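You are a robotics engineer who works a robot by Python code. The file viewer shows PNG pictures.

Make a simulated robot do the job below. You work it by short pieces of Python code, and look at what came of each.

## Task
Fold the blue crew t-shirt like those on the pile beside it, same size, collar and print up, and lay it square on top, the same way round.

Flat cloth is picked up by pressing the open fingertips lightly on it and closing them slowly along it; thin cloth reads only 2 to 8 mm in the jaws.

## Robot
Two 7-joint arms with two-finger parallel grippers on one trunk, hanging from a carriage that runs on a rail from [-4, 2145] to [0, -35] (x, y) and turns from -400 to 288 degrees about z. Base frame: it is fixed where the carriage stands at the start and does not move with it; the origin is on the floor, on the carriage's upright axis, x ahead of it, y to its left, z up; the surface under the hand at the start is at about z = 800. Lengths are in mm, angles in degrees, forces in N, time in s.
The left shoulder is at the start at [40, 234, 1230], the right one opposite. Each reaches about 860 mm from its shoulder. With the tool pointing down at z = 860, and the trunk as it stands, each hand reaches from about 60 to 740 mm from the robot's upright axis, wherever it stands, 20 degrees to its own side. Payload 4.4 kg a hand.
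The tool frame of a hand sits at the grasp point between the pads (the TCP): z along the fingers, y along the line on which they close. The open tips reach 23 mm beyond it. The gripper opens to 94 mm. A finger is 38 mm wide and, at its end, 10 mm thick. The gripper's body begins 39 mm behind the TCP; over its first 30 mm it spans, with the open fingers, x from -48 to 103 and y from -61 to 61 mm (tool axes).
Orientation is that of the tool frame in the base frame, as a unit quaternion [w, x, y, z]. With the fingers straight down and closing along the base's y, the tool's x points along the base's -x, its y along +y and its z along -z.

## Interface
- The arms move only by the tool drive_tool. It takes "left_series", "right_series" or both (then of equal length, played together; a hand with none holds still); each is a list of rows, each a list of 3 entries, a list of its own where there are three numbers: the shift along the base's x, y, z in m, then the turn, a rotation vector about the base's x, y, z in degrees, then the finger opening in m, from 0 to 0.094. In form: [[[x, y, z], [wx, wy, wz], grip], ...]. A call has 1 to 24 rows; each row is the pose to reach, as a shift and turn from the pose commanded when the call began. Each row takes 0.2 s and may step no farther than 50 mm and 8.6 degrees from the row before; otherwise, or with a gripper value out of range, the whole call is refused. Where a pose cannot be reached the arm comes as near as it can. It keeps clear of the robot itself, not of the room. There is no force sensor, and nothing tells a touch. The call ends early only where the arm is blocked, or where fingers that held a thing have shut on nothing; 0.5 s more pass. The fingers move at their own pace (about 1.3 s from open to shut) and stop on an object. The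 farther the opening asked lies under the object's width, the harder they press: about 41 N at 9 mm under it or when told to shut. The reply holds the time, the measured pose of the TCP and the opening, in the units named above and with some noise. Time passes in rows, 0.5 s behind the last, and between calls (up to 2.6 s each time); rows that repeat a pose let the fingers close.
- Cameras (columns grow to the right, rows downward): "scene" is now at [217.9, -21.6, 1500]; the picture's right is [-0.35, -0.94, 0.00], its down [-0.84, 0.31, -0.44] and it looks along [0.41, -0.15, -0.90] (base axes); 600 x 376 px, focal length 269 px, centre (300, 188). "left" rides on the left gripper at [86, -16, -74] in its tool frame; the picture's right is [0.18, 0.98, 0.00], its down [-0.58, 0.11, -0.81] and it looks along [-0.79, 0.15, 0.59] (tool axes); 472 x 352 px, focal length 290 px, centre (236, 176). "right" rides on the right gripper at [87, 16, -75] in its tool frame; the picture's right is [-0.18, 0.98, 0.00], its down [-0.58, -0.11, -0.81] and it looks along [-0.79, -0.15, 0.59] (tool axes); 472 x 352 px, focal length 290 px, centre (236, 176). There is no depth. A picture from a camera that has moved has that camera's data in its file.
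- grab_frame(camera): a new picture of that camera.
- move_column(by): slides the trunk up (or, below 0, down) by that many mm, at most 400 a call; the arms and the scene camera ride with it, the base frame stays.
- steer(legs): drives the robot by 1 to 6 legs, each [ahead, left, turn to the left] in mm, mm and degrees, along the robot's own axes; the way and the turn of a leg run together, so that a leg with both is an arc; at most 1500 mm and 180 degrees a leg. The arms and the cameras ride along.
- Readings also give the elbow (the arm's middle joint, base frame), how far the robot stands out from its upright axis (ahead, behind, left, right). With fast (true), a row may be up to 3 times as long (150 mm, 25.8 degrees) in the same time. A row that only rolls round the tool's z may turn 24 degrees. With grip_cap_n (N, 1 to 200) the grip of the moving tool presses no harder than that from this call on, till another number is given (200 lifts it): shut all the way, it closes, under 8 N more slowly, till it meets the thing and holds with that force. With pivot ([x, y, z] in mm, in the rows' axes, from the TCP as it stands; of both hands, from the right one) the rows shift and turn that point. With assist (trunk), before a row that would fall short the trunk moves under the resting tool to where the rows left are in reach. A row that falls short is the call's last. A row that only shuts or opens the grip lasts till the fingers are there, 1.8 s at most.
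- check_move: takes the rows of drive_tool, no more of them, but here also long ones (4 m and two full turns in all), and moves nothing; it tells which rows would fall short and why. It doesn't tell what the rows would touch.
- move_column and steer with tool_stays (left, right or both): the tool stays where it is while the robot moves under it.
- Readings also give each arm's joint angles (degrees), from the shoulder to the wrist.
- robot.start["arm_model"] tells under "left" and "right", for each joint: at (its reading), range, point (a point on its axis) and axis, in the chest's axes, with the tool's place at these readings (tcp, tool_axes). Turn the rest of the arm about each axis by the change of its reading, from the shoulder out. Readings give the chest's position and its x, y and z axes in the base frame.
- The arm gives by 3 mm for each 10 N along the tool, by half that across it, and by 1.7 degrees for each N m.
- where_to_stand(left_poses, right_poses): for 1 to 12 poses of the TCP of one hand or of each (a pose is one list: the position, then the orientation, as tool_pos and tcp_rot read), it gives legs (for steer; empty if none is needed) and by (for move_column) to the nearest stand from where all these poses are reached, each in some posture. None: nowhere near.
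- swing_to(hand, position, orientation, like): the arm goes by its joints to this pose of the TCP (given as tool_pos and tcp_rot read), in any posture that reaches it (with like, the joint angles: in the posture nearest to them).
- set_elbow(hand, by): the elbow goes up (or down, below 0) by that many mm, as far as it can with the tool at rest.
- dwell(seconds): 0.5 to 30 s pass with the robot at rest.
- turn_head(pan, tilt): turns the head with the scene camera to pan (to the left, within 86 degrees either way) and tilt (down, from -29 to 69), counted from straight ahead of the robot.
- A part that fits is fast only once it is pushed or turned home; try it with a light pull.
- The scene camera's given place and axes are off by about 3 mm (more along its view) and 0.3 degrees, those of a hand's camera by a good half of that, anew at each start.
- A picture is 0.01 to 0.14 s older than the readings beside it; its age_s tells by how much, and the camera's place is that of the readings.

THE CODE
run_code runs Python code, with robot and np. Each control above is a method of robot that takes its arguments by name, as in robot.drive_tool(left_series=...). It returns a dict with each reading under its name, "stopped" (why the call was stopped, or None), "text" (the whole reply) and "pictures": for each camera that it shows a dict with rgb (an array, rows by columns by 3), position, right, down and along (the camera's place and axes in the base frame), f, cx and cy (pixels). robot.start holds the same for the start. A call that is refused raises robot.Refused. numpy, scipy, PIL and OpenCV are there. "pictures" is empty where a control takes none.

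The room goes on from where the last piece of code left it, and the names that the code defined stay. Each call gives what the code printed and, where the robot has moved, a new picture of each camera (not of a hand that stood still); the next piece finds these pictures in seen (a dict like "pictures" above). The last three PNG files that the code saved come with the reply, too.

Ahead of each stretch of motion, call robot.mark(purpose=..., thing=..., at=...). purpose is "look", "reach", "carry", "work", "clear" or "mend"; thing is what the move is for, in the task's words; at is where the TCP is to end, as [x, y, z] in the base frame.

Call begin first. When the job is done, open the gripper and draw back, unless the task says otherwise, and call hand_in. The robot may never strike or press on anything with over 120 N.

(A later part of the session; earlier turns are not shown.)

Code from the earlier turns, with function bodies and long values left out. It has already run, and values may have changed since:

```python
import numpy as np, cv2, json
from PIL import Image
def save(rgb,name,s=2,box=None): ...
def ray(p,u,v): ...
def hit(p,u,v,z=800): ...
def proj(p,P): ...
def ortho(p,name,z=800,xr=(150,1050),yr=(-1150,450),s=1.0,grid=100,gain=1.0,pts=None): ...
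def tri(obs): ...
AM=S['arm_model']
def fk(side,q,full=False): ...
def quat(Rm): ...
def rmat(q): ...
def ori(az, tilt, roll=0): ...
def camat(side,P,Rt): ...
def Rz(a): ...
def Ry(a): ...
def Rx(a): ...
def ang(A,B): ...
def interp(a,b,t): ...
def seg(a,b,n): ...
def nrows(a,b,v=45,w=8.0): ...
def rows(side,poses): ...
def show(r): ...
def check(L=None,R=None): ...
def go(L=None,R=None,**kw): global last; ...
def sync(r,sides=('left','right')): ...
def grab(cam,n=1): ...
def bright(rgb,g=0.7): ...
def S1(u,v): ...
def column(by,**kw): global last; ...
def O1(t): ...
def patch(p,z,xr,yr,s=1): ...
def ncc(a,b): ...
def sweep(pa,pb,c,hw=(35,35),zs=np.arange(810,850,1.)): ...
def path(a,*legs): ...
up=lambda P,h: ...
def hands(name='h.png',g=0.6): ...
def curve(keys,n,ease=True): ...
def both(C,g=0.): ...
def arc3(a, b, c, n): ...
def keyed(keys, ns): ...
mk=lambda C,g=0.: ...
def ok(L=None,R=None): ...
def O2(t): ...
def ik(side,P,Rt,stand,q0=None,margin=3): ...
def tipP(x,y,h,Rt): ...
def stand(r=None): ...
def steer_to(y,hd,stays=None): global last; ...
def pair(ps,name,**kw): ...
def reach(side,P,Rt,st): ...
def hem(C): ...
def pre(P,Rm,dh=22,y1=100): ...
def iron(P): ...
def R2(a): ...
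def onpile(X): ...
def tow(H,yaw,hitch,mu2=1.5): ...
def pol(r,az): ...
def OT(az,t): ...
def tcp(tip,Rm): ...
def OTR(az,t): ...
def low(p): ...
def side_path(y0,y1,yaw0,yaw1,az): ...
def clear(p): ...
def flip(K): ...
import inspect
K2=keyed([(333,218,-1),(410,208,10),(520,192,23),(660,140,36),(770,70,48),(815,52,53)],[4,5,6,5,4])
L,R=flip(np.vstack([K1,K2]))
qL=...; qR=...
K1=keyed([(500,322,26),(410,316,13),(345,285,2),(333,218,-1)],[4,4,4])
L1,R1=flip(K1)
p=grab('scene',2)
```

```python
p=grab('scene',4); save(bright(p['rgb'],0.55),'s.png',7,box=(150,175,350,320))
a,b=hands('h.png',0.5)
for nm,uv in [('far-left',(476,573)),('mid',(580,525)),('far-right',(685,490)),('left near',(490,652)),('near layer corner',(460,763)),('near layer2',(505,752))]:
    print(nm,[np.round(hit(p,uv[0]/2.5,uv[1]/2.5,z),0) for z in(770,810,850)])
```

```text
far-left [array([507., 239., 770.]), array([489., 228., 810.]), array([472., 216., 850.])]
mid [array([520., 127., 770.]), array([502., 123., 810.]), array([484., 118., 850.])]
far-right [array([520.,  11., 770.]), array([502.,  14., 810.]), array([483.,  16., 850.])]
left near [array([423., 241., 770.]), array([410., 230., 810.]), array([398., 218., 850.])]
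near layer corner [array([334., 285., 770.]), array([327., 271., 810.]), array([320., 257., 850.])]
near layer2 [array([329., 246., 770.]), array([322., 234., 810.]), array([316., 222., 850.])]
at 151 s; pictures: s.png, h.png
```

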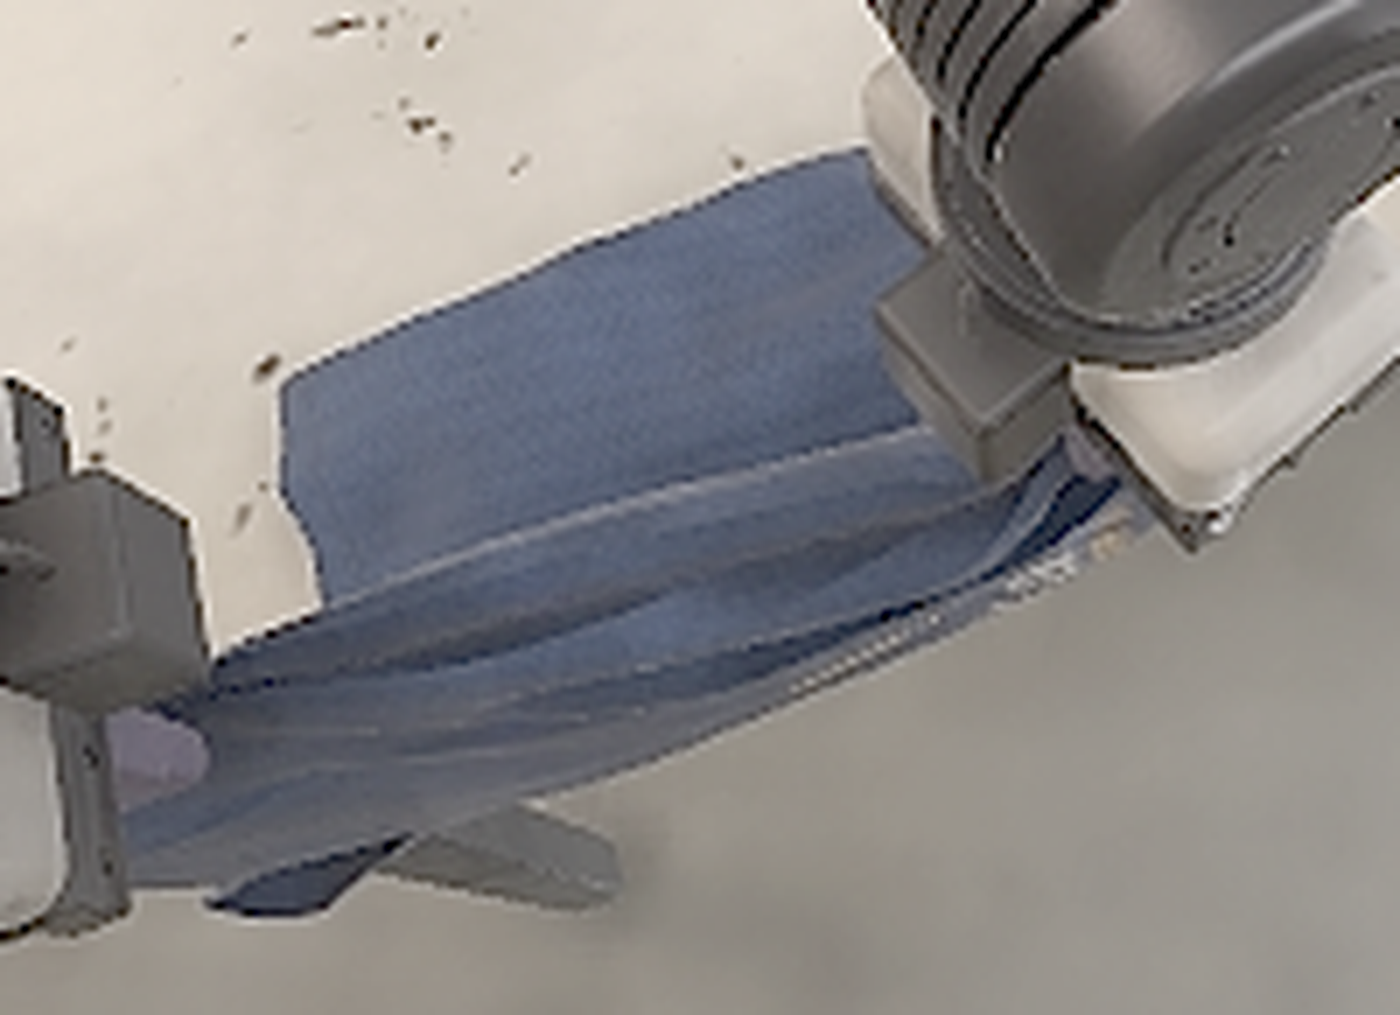

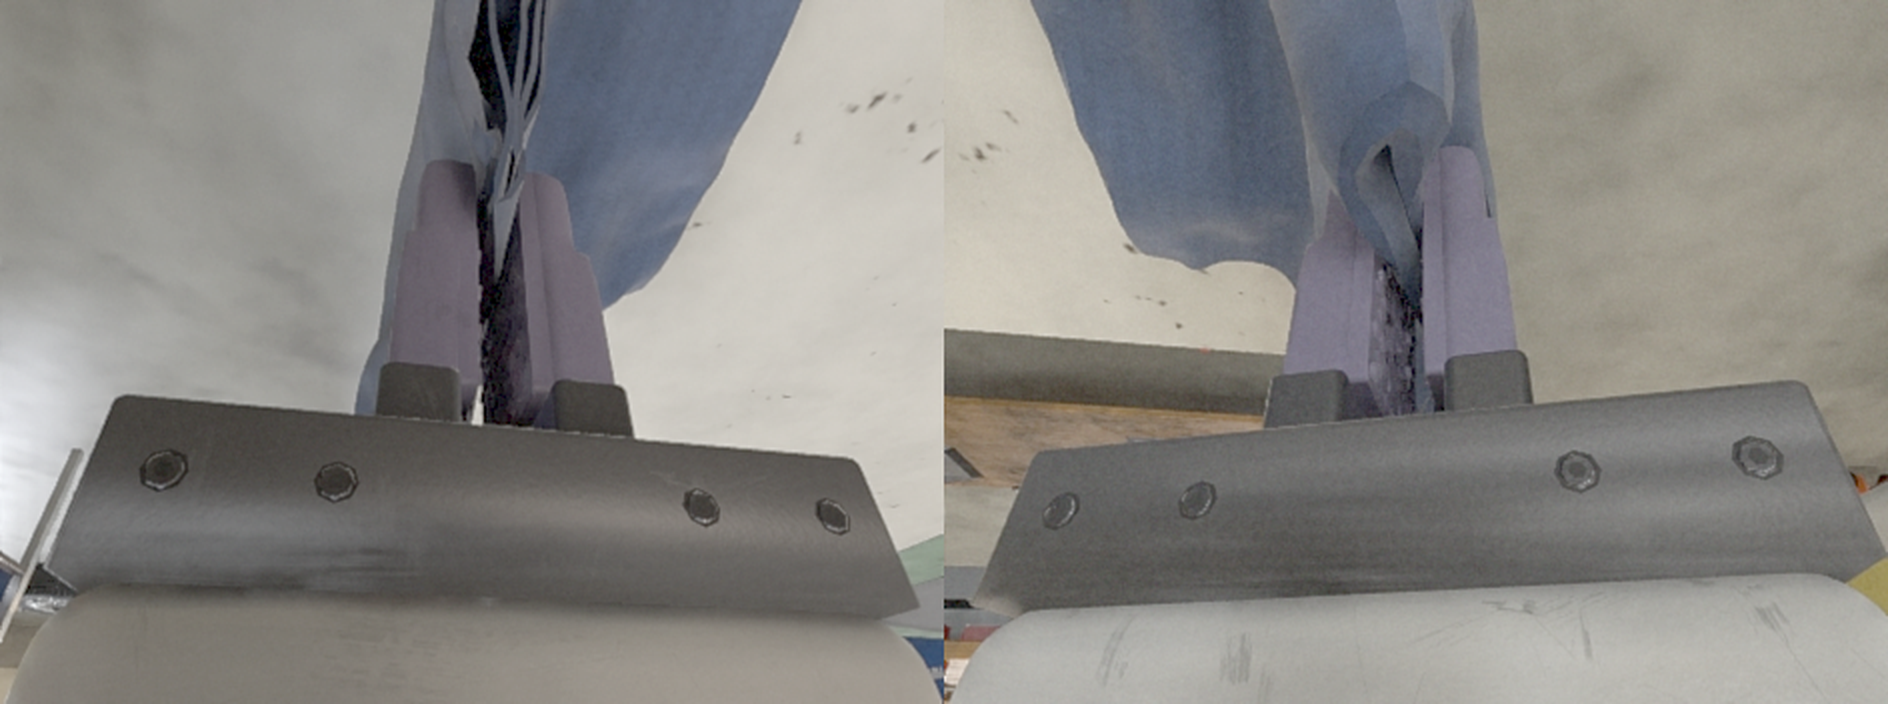

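```python
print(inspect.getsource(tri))
print(tri((p,476/2.5,573/2.5),(b,95.5,126)))
for uv in [(1135,252),(1205,270),(1250,262),(1295,290),(1080,140),(1035,10)]:
    print('R',uv,np.round(hit(b,(uv[0]-944)/2,uv[1]/2,806),0))
for uv in [(800,5),(740,130),(690,225),(655,280),(607,308)]:
    print('L',uv,np.round(hit(a,(uv[0])/2,uv[1]/2,806),0))
i1=ortho(p,None,z=806,xr=(250,650),yr=(-200,350),s=1.2); i2=ortho(a,None,z=806,xr=(250,650),yr=(-200,350),s=1.2); i3=ortho(b,None,z=806,xr=(250,650),yr=(-200,350),s=1.2)
Image.fromarray(bright(np.hstack([i1,i2,i3]),0.6)).save('o.png')
```

```text
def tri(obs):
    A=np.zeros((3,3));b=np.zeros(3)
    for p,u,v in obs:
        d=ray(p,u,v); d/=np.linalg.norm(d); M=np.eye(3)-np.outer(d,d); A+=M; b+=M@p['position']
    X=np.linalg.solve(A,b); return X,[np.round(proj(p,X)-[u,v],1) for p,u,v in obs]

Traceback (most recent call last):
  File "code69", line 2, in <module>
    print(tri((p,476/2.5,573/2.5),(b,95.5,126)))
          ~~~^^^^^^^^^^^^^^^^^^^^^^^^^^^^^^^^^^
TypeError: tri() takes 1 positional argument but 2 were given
at 151 s; pictures: none, as the robot has not moved
```

```python
print(tri([(p,476/2.5,573/2.5),(b,95.5,126)]))
for uv in [(1135,252),(1205,270),(1250,262),(1295,290),(1080,140),(1035,10)]:
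    print('R',uv,np.round(hit(b,(uv[0]-944)/2,uv[1]/2,806),0))
for uv in [(800,5),(740,130),(690,225),(655,280),(607,308)]:
    print('L',uv,np.round(hit(a,(uv[0])/2,uv[1]/2,806),0))
i1=ortho(p,None,z=806,xr=(250,650),yr=(-200,350),s=1.2); i2=ortho(a,None,z=806,xr=(250,650),yr=(-200,350),s=1.2); i3=ortho(b,None,z=806,xr=(250,650),yr=(-200,350),s=1.2)
Image.fromarray(bright(np.hstack([i1,i2,i3]),0.6)).save('o.png')
import os,glob
print(sorted(glob.glob('*.png'),key=os.path.getmtime))
```

```text
(array([492.82825912, 229.77087726, 804.02818073]), [array([-0.1, -0.4]), array([ 0.8, -0.1])])
R (1135, 252) [493. 228. 806.]
R (1205, 270) [446. 240. 806.]
R (1250, 262) [412. 226. 806.]
R (1295, 290) [379. 253. 806.]
R (1080, 140) [505. 138. 806.]
R (1035, 10) [505.  64. 806.]
L (800, 5) [495. 205. 806.]
L (740, 130) [504. 138. 806.]
L (690, 225) [509.  65. 806.]
L (655, 280) [509.  10. 806.]
L (607, 308) [486. -28. 806.]
['s0.png', 'o0.png', 'r0.png', 'l0.png', 't.png', 'r1.png', 's1.png', 'o1.png', 'ab.png', 'r2.png', 'ab2.png', 'a.png', 'b.png', 'l.png', 'r.png', 's.png', 'h.png', 'o.png']
at 151 s; pictures: o.png
```

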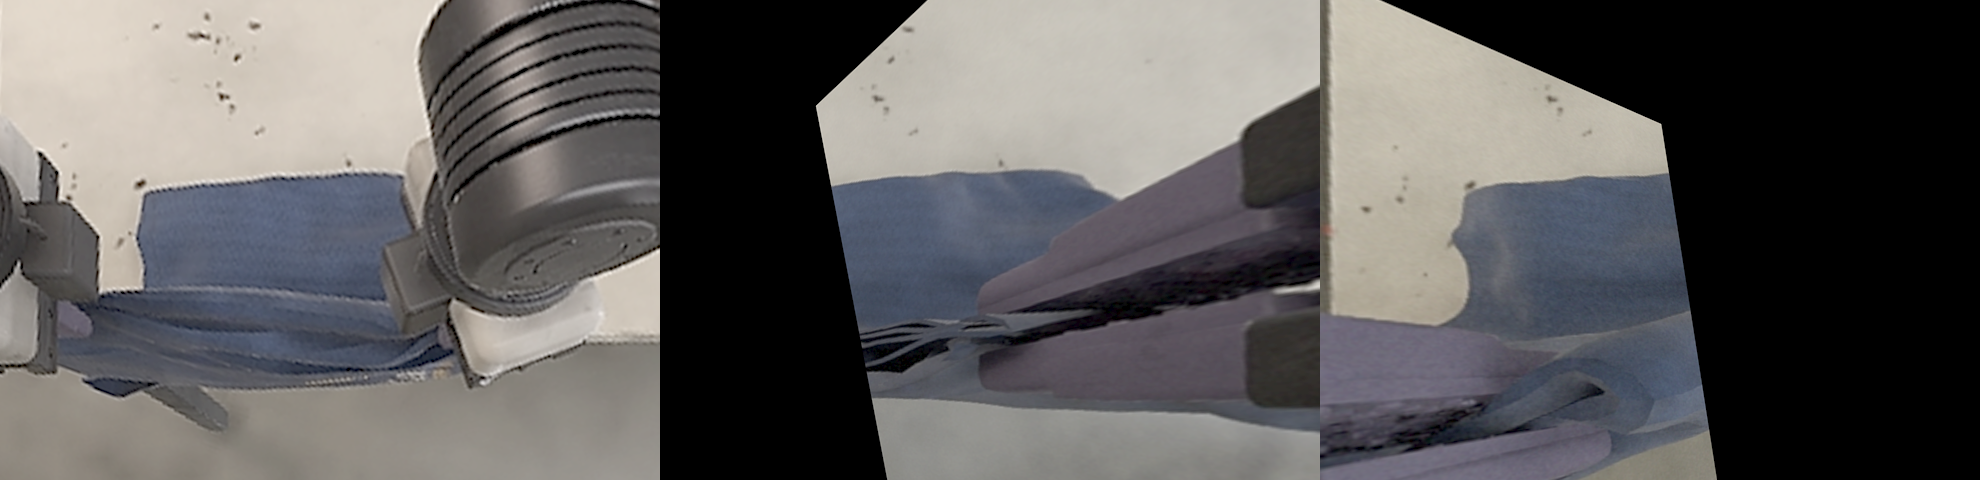

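View /tmp

```text
612K	/tmp
60K	/tmp/_t.jpg
548K	/tmp/_t.png
```

```python
import time
print(os.getcwd())
for f in sorted(glob.glob('*.png'),key=os.path.getmtime): print(f,Image.open(f).size,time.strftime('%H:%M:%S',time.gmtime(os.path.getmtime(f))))
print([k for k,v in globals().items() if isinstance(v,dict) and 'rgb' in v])
Image.open('o0.png').save('v1.png'); Image.open('o1.png').save('v2.png'); Image.open('r0.png').save('v3.png')
```

```text
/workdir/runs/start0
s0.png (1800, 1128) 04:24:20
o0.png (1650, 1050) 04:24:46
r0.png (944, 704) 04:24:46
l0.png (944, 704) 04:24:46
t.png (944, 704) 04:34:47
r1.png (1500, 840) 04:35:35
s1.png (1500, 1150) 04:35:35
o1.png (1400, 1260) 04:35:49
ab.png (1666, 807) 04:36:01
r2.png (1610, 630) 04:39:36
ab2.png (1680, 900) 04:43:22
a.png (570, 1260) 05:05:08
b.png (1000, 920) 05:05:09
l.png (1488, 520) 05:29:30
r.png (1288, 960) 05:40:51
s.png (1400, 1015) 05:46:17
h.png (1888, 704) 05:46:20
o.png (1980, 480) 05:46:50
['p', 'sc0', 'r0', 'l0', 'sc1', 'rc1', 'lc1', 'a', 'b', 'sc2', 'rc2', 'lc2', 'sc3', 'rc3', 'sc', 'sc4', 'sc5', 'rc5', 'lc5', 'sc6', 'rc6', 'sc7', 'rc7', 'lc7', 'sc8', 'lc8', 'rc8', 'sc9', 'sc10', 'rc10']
at 151 s; pictures: v1.png, v2.png, v3.png
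```

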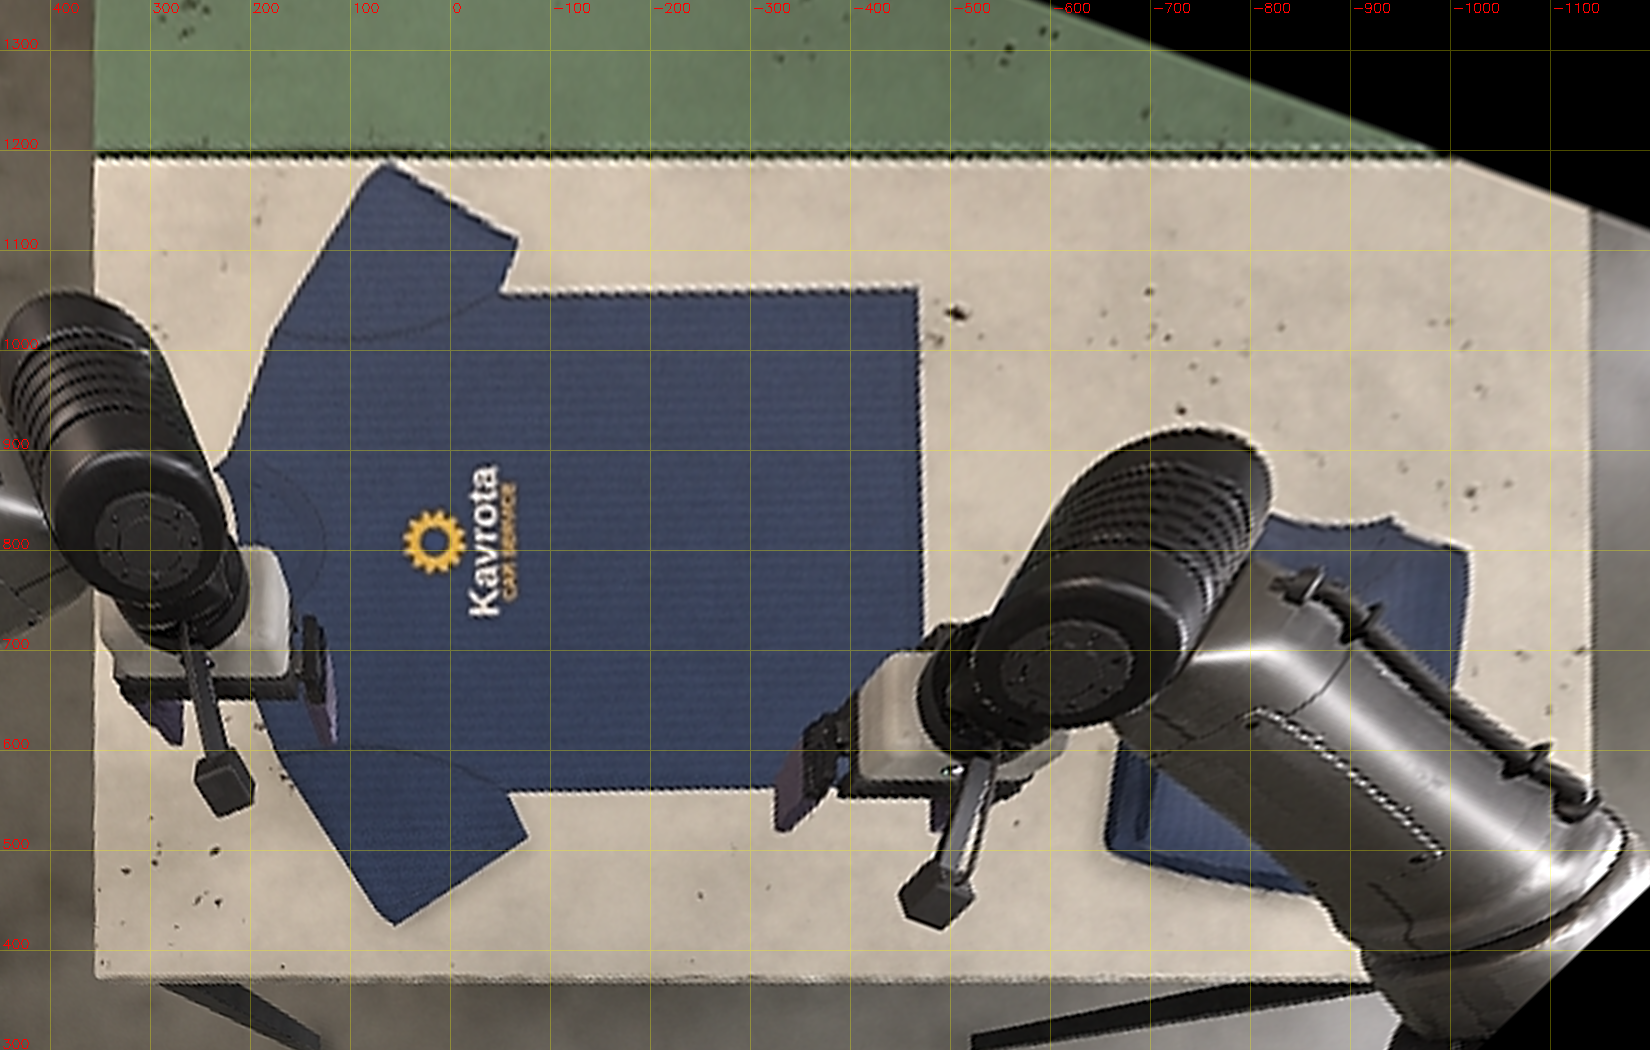

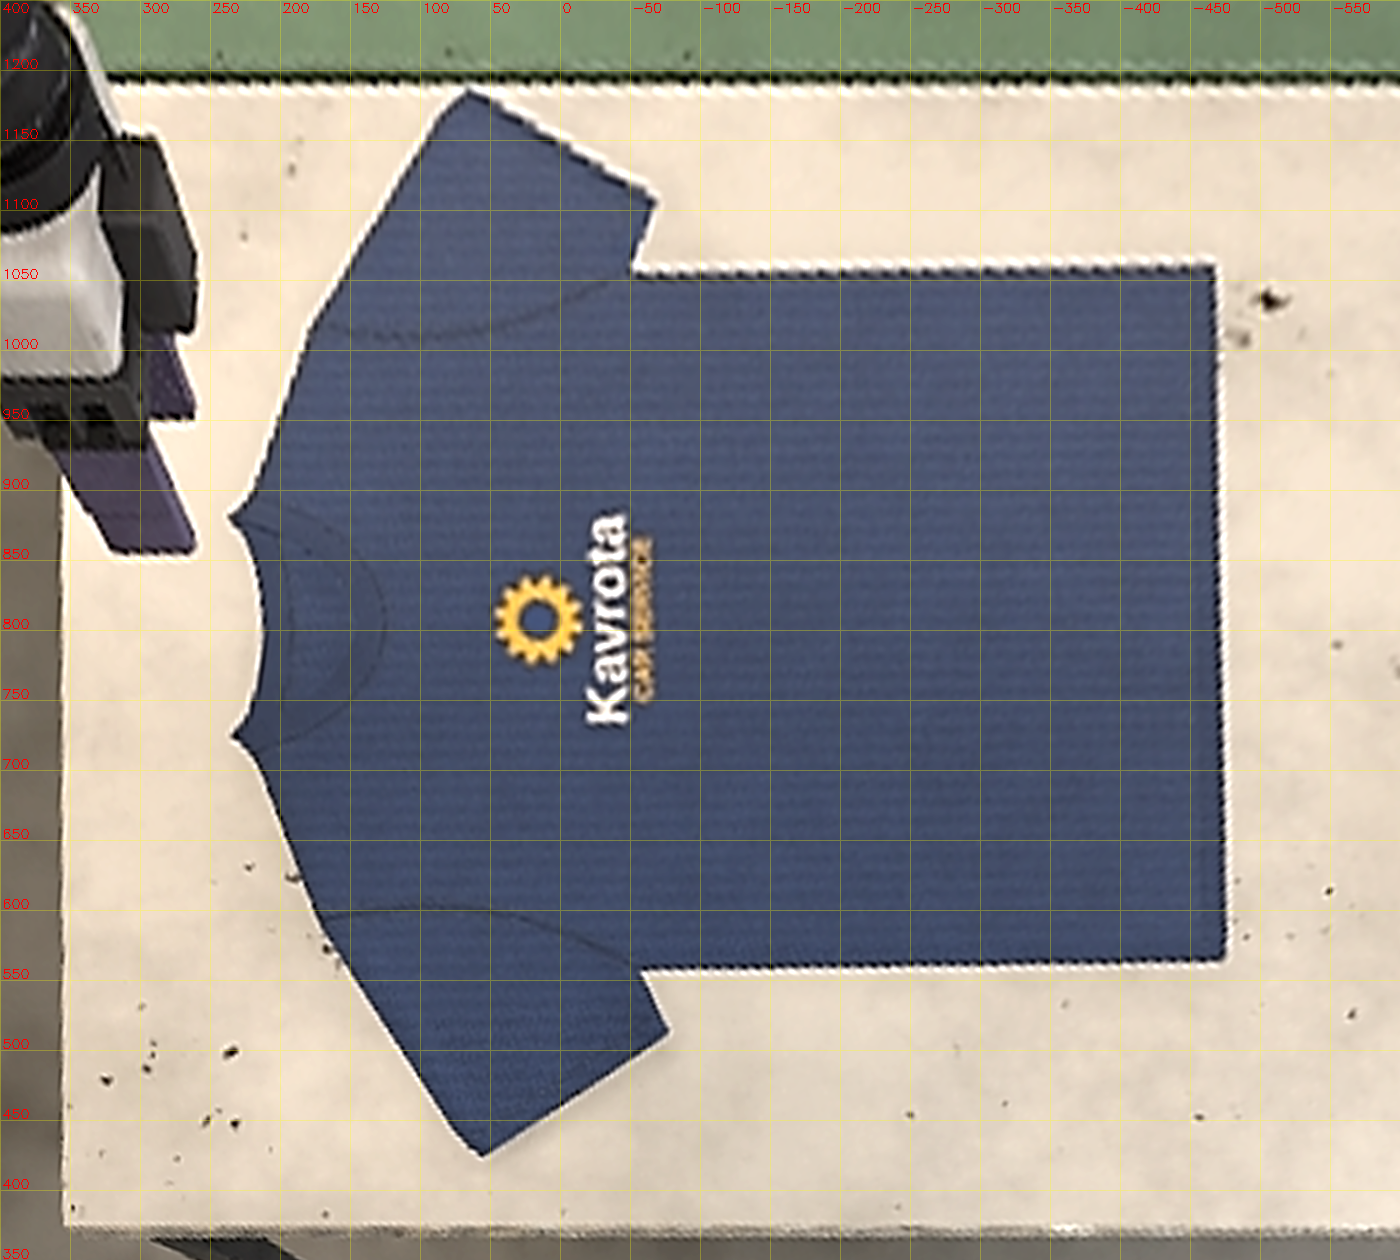

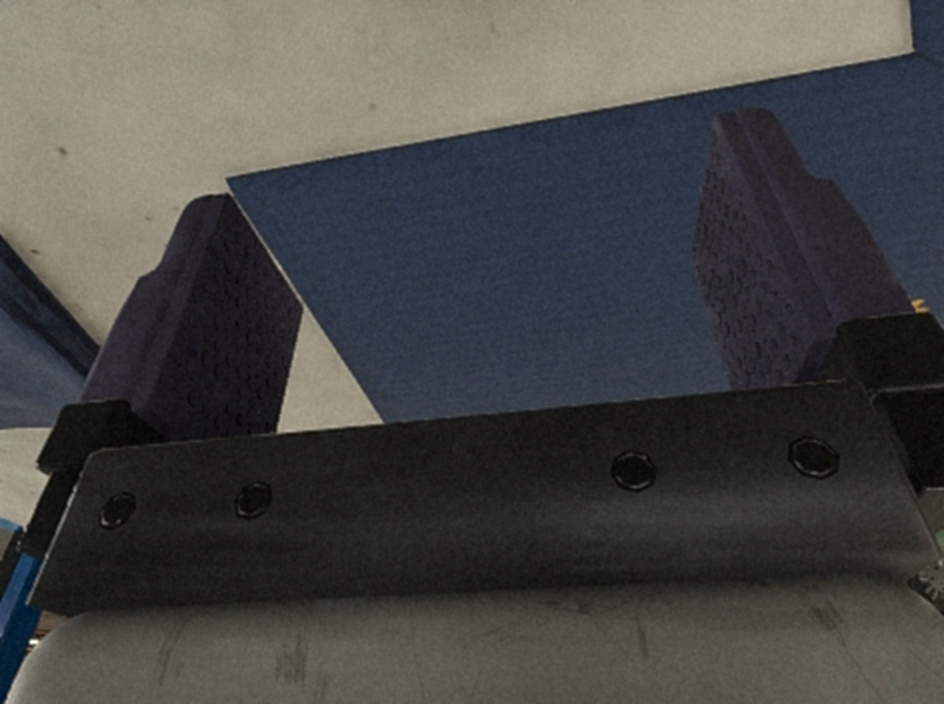

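```python
names=['sc2','sc3','sc','sc4','sc5','sc6','sc7','sc8','sc9','sc10']
ims=[]
for n in names:
    im=ortho(globals()[n],None,z=806,xr=(300,1200),yr=(-600,360),s=0.5)
    im=np.ascontiguousarray(bright(im,0.7)); cv2.putText(im,n,(5,20),0,0.7,(255,0,0),2); ims.append(im)
while len(ims)<12: ims.append(np.zeros_like(ims[0]))
Image.fromarray(np.vstack([np.hstack(ims[i:i+4]) for i in(0,4,8)])).save('v1.png')
Image.open('r.png').save('v2.png'); Image.open('b.png').save('v3.png')
```

```text
at 151 s; pictures: v1.png, v2.png, v3.png
```

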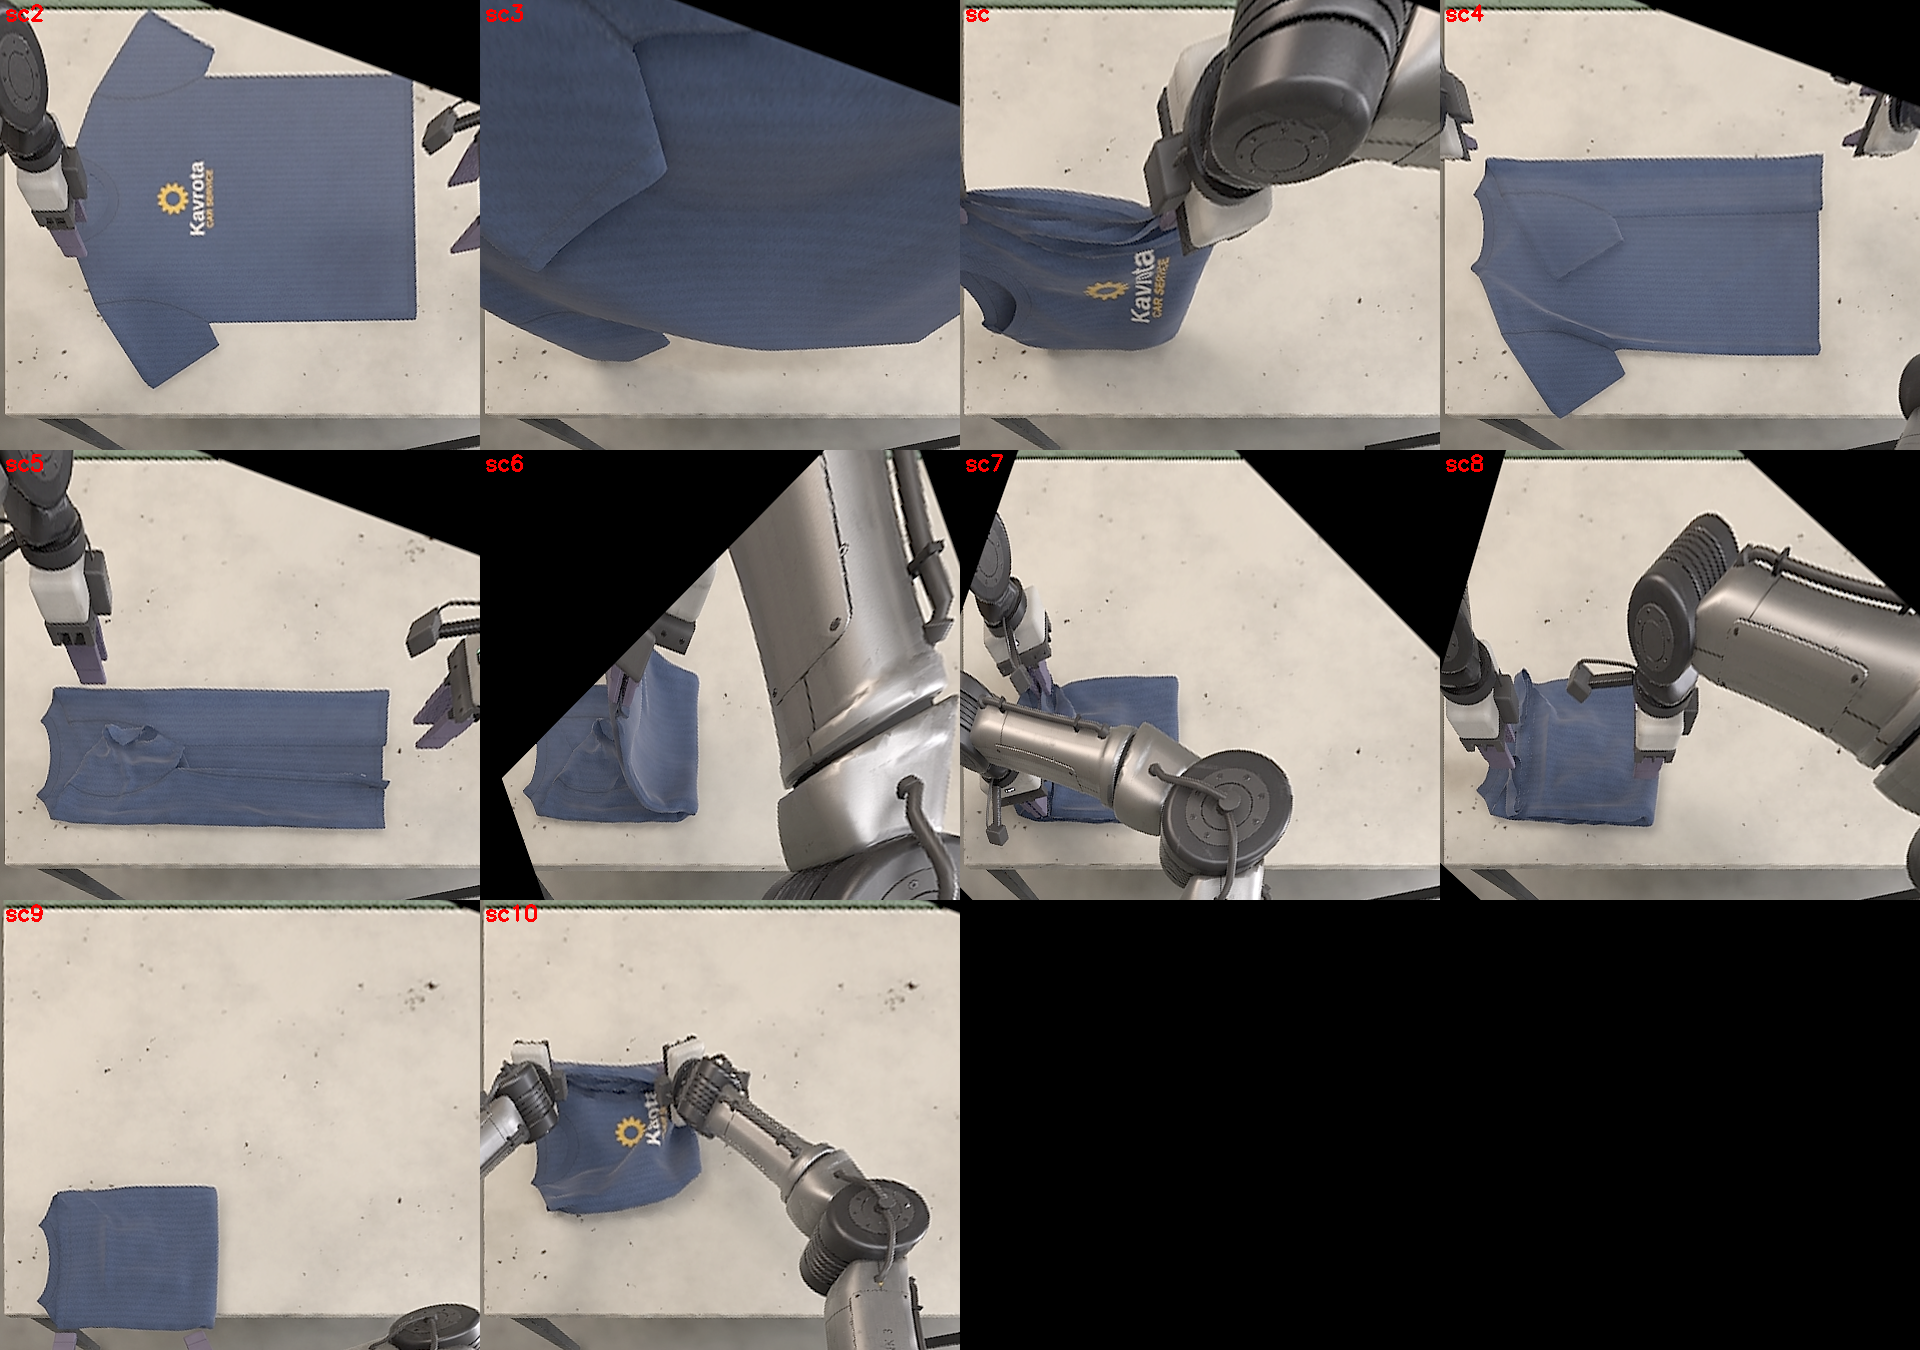

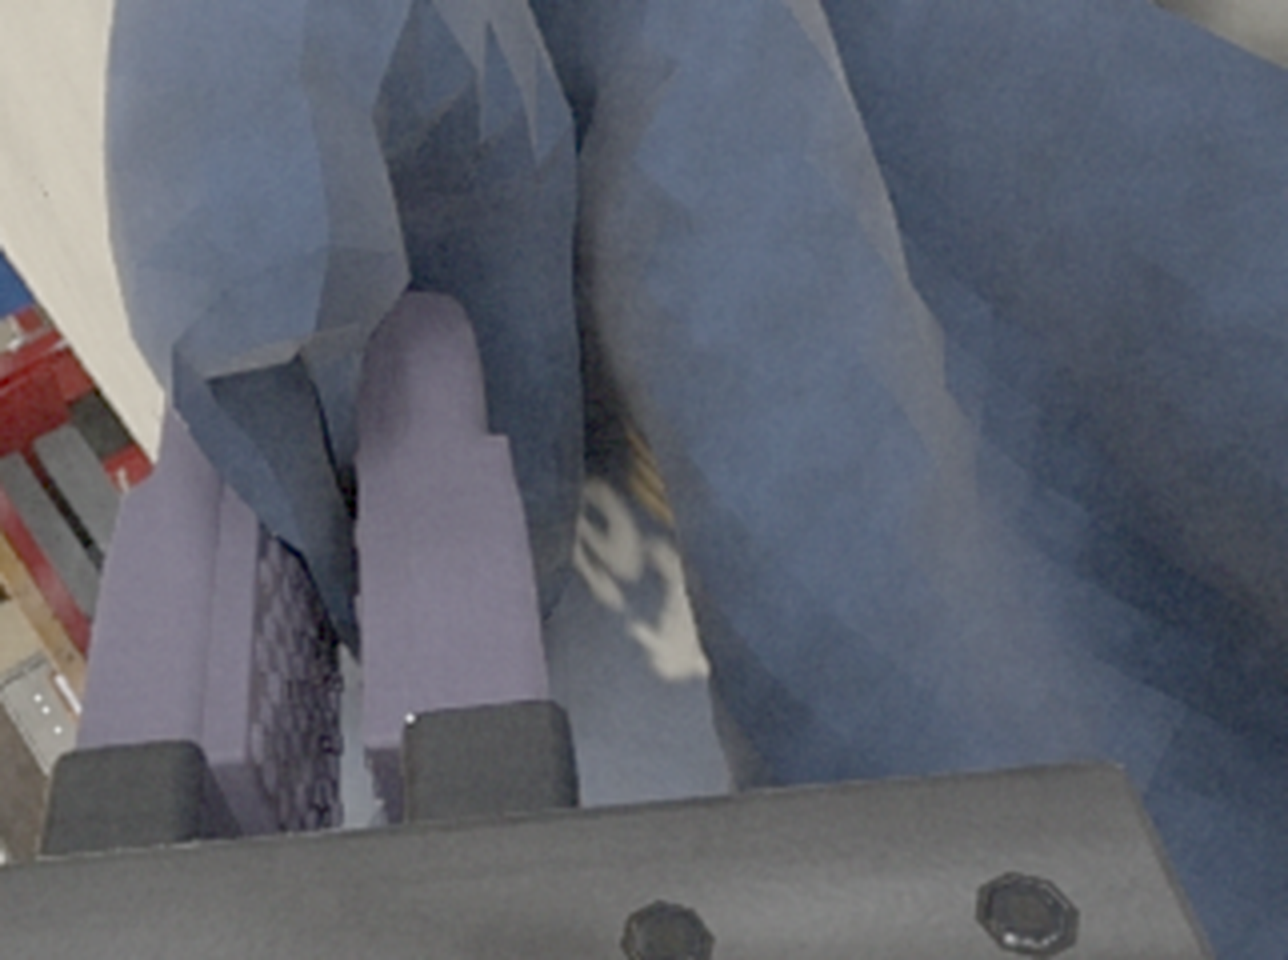

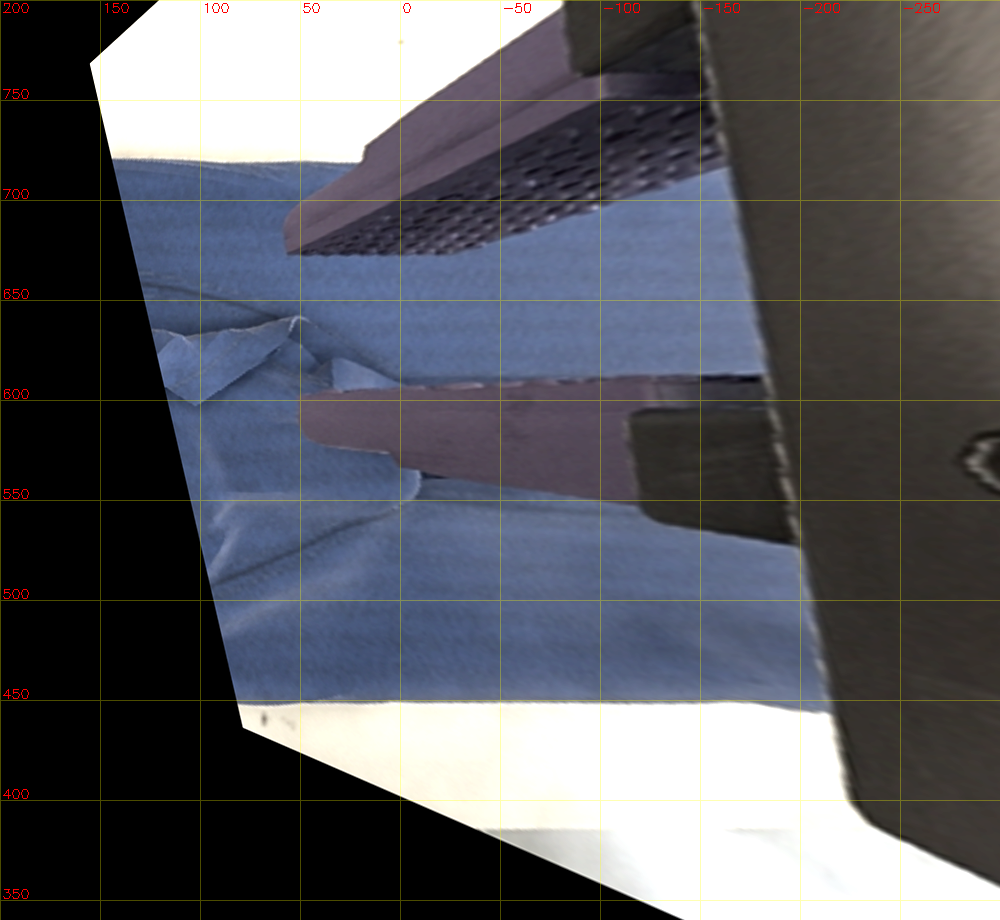

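```python
import linecache
ks=sorted([k for k in linecache.cache if k.startswith('code')],key=lambda s:int(s[4:]))
print(ks)
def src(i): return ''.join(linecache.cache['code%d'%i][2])
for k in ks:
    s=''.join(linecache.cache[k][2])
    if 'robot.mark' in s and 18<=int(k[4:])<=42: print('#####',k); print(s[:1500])
```

```text
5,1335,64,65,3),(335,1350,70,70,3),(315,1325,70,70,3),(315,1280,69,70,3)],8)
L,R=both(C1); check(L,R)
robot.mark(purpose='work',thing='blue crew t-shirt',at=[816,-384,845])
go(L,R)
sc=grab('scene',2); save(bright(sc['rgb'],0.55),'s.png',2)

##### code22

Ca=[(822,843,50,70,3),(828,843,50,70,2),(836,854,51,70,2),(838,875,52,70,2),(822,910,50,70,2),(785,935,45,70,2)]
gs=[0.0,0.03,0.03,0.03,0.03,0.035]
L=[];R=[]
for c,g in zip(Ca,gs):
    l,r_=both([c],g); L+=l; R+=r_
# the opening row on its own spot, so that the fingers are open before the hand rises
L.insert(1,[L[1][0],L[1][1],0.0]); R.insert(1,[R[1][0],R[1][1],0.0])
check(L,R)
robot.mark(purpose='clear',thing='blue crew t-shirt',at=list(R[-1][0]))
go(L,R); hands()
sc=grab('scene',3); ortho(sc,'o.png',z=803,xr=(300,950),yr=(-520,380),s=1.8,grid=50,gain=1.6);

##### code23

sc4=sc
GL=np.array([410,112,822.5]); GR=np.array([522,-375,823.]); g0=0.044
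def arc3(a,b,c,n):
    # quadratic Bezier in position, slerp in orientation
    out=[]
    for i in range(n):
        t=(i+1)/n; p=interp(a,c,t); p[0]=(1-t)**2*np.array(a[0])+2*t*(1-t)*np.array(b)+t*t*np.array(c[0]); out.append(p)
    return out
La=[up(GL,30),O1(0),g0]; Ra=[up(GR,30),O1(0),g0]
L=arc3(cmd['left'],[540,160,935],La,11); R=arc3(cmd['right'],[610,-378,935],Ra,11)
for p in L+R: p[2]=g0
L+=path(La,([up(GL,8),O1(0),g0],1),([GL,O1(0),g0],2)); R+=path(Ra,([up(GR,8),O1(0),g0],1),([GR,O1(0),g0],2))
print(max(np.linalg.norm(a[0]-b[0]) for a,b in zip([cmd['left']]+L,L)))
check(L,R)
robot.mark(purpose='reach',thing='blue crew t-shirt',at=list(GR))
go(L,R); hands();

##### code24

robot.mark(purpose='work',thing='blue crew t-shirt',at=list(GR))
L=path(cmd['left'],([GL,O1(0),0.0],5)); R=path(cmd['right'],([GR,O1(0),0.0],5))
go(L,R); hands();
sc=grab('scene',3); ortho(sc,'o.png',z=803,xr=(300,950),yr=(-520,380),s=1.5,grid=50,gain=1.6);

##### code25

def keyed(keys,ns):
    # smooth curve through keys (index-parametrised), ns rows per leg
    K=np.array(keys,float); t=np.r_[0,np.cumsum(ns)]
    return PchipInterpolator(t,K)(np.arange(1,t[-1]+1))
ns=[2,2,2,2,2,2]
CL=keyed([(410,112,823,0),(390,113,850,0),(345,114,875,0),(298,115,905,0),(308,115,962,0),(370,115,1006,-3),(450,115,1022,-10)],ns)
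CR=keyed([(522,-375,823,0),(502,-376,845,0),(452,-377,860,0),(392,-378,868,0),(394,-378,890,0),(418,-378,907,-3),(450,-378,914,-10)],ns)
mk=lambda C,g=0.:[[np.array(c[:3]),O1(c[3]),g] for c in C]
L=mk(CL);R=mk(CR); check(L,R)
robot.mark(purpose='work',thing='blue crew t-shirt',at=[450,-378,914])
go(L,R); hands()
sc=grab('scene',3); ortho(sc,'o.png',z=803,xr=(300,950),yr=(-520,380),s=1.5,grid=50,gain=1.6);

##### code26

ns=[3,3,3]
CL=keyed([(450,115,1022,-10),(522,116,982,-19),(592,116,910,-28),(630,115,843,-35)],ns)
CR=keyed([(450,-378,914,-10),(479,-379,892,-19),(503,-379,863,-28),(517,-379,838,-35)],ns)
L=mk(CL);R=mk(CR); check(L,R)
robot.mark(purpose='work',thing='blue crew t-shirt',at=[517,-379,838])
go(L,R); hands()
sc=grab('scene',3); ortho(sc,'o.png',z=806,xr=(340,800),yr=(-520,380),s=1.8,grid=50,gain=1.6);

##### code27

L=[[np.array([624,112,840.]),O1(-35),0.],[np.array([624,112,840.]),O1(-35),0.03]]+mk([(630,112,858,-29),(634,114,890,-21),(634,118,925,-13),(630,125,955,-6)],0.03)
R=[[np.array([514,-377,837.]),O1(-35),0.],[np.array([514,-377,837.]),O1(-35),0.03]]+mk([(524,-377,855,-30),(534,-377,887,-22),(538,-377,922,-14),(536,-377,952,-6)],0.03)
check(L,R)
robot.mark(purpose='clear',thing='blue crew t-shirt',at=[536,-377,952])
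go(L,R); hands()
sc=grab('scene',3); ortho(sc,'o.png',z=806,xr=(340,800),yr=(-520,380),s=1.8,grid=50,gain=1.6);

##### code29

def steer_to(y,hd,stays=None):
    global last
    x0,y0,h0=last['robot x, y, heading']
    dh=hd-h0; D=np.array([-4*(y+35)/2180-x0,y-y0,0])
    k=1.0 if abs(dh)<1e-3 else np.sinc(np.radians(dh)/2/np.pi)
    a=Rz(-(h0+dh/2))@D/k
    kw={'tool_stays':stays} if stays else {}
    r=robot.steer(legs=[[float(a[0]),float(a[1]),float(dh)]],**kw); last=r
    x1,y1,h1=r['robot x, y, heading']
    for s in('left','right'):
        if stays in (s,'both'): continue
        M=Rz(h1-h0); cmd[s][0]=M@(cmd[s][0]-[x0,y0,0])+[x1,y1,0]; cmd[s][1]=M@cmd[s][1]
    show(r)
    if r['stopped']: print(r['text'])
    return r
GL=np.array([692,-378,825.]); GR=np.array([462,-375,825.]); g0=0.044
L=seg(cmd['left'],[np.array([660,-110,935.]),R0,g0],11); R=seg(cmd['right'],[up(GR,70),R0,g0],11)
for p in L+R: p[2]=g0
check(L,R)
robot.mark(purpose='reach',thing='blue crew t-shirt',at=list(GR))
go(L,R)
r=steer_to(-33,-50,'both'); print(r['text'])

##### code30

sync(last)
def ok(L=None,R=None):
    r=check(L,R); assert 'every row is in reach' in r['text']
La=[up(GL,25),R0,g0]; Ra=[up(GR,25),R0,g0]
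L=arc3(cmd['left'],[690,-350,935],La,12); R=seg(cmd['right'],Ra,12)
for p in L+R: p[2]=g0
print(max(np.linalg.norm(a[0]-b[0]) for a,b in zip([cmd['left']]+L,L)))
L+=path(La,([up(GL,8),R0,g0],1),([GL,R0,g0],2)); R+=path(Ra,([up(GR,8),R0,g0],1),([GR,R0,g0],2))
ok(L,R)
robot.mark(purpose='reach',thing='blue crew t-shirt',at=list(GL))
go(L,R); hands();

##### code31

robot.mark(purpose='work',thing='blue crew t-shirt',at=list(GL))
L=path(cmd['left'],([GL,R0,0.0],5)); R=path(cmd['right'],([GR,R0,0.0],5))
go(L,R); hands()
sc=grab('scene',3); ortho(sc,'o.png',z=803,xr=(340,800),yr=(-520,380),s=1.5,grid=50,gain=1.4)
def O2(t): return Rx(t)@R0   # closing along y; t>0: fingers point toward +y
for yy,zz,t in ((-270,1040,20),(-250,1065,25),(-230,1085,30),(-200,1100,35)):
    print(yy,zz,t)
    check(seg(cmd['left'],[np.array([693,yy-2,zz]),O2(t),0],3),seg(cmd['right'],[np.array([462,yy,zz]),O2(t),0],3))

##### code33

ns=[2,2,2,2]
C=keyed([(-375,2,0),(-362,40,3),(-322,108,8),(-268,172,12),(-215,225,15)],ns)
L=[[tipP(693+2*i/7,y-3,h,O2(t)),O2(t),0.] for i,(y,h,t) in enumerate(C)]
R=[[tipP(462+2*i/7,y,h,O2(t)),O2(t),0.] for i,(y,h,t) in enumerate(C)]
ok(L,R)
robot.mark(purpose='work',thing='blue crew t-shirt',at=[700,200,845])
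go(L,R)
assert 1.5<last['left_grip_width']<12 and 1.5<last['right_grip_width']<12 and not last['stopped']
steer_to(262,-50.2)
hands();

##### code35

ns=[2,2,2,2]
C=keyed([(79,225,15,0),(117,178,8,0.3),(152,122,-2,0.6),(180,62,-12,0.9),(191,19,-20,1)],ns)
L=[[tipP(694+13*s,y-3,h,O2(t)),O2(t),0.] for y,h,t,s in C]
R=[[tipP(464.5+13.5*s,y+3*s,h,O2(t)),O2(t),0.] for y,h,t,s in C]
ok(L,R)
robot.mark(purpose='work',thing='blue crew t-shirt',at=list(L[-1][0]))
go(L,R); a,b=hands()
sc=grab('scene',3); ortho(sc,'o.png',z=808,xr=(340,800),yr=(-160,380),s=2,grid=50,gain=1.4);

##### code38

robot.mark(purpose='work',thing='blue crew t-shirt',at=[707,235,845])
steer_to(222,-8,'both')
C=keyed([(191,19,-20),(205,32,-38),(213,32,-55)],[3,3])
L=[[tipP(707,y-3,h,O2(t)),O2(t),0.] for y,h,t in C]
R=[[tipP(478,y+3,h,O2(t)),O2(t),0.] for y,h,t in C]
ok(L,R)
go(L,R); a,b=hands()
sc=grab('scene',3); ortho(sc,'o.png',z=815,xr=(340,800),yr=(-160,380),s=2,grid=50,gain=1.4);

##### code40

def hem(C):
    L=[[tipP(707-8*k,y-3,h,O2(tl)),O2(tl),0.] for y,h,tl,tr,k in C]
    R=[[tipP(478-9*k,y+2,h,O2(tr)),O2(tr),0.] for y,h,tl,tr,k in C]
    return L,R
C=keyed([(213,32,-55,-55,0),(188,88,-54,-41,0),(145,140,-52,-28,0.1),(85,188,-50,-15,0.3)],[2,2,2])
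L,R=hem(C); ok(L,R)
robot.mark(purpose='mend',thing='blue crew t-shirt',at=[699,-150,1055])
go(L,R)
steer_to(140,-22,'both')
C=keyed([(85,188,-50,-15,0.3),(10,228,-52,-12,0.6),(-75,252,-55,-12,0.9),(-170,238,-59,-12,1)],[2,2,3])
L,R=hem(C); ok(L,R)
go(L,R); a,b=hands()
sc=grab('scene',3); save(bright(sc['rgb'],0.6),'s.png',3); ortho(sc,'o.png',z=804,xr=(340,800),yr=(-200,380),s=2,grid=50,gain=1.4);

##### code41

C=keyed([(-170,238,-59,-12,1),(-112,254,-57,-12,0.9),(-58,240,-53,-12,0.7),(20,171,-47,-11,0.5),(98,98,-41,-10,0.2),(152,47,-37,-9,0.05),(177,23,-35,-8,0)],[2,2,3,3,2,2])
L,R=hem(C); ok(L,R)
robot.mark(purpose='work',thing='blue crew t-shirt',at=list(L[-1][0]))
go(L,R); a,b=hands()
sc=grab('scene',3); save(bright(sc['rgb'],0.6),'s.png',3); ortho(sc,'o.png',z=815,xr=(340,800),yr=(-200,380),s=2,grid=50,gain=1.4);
at 151 s; pictures: none, as the robot has not moved
```

```python
K=keyed([(333,218,-1),(385,305,13),(520,395,33),(700,420,49),(835,410,61)],[4,5,5,5])
L,R=flip(K); ok(L,R)
robot.mark(purpose='mend',thing='blue crew t-shirt',at=[float(v) for v in R[-1][0]])
r=go(L,R)
p=grab('scene',3); save(bright(p['rgb'],0.6),'s.png',3)
```

```text
every row is in reach
left [814.0, 216.1, 1220.9] err [-0.9  0.1 -0.3] rot err 0.4 grip 6.4 q [99.0, 16.5, -82.0, 53.1, 50.9, -56.0, -44.8] elb [402.0, 382.0, 1224.0]
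right [812.9, -16.2, 1221.6] err [-1.2 -0.3  0.4] rot err 0.6 grip 6.6 q [101.1, 14.1, -86.9, 48.8, 74.7, -43.5, -67.9] elb [403.0, -224.0, 1235.0]
t 155.7 stopped None base [-0.5, 76.4, -0.0] chest [-0.7, 71.4, 1161.7]
at 156 s; pictures: scene, right, left, s.png
```

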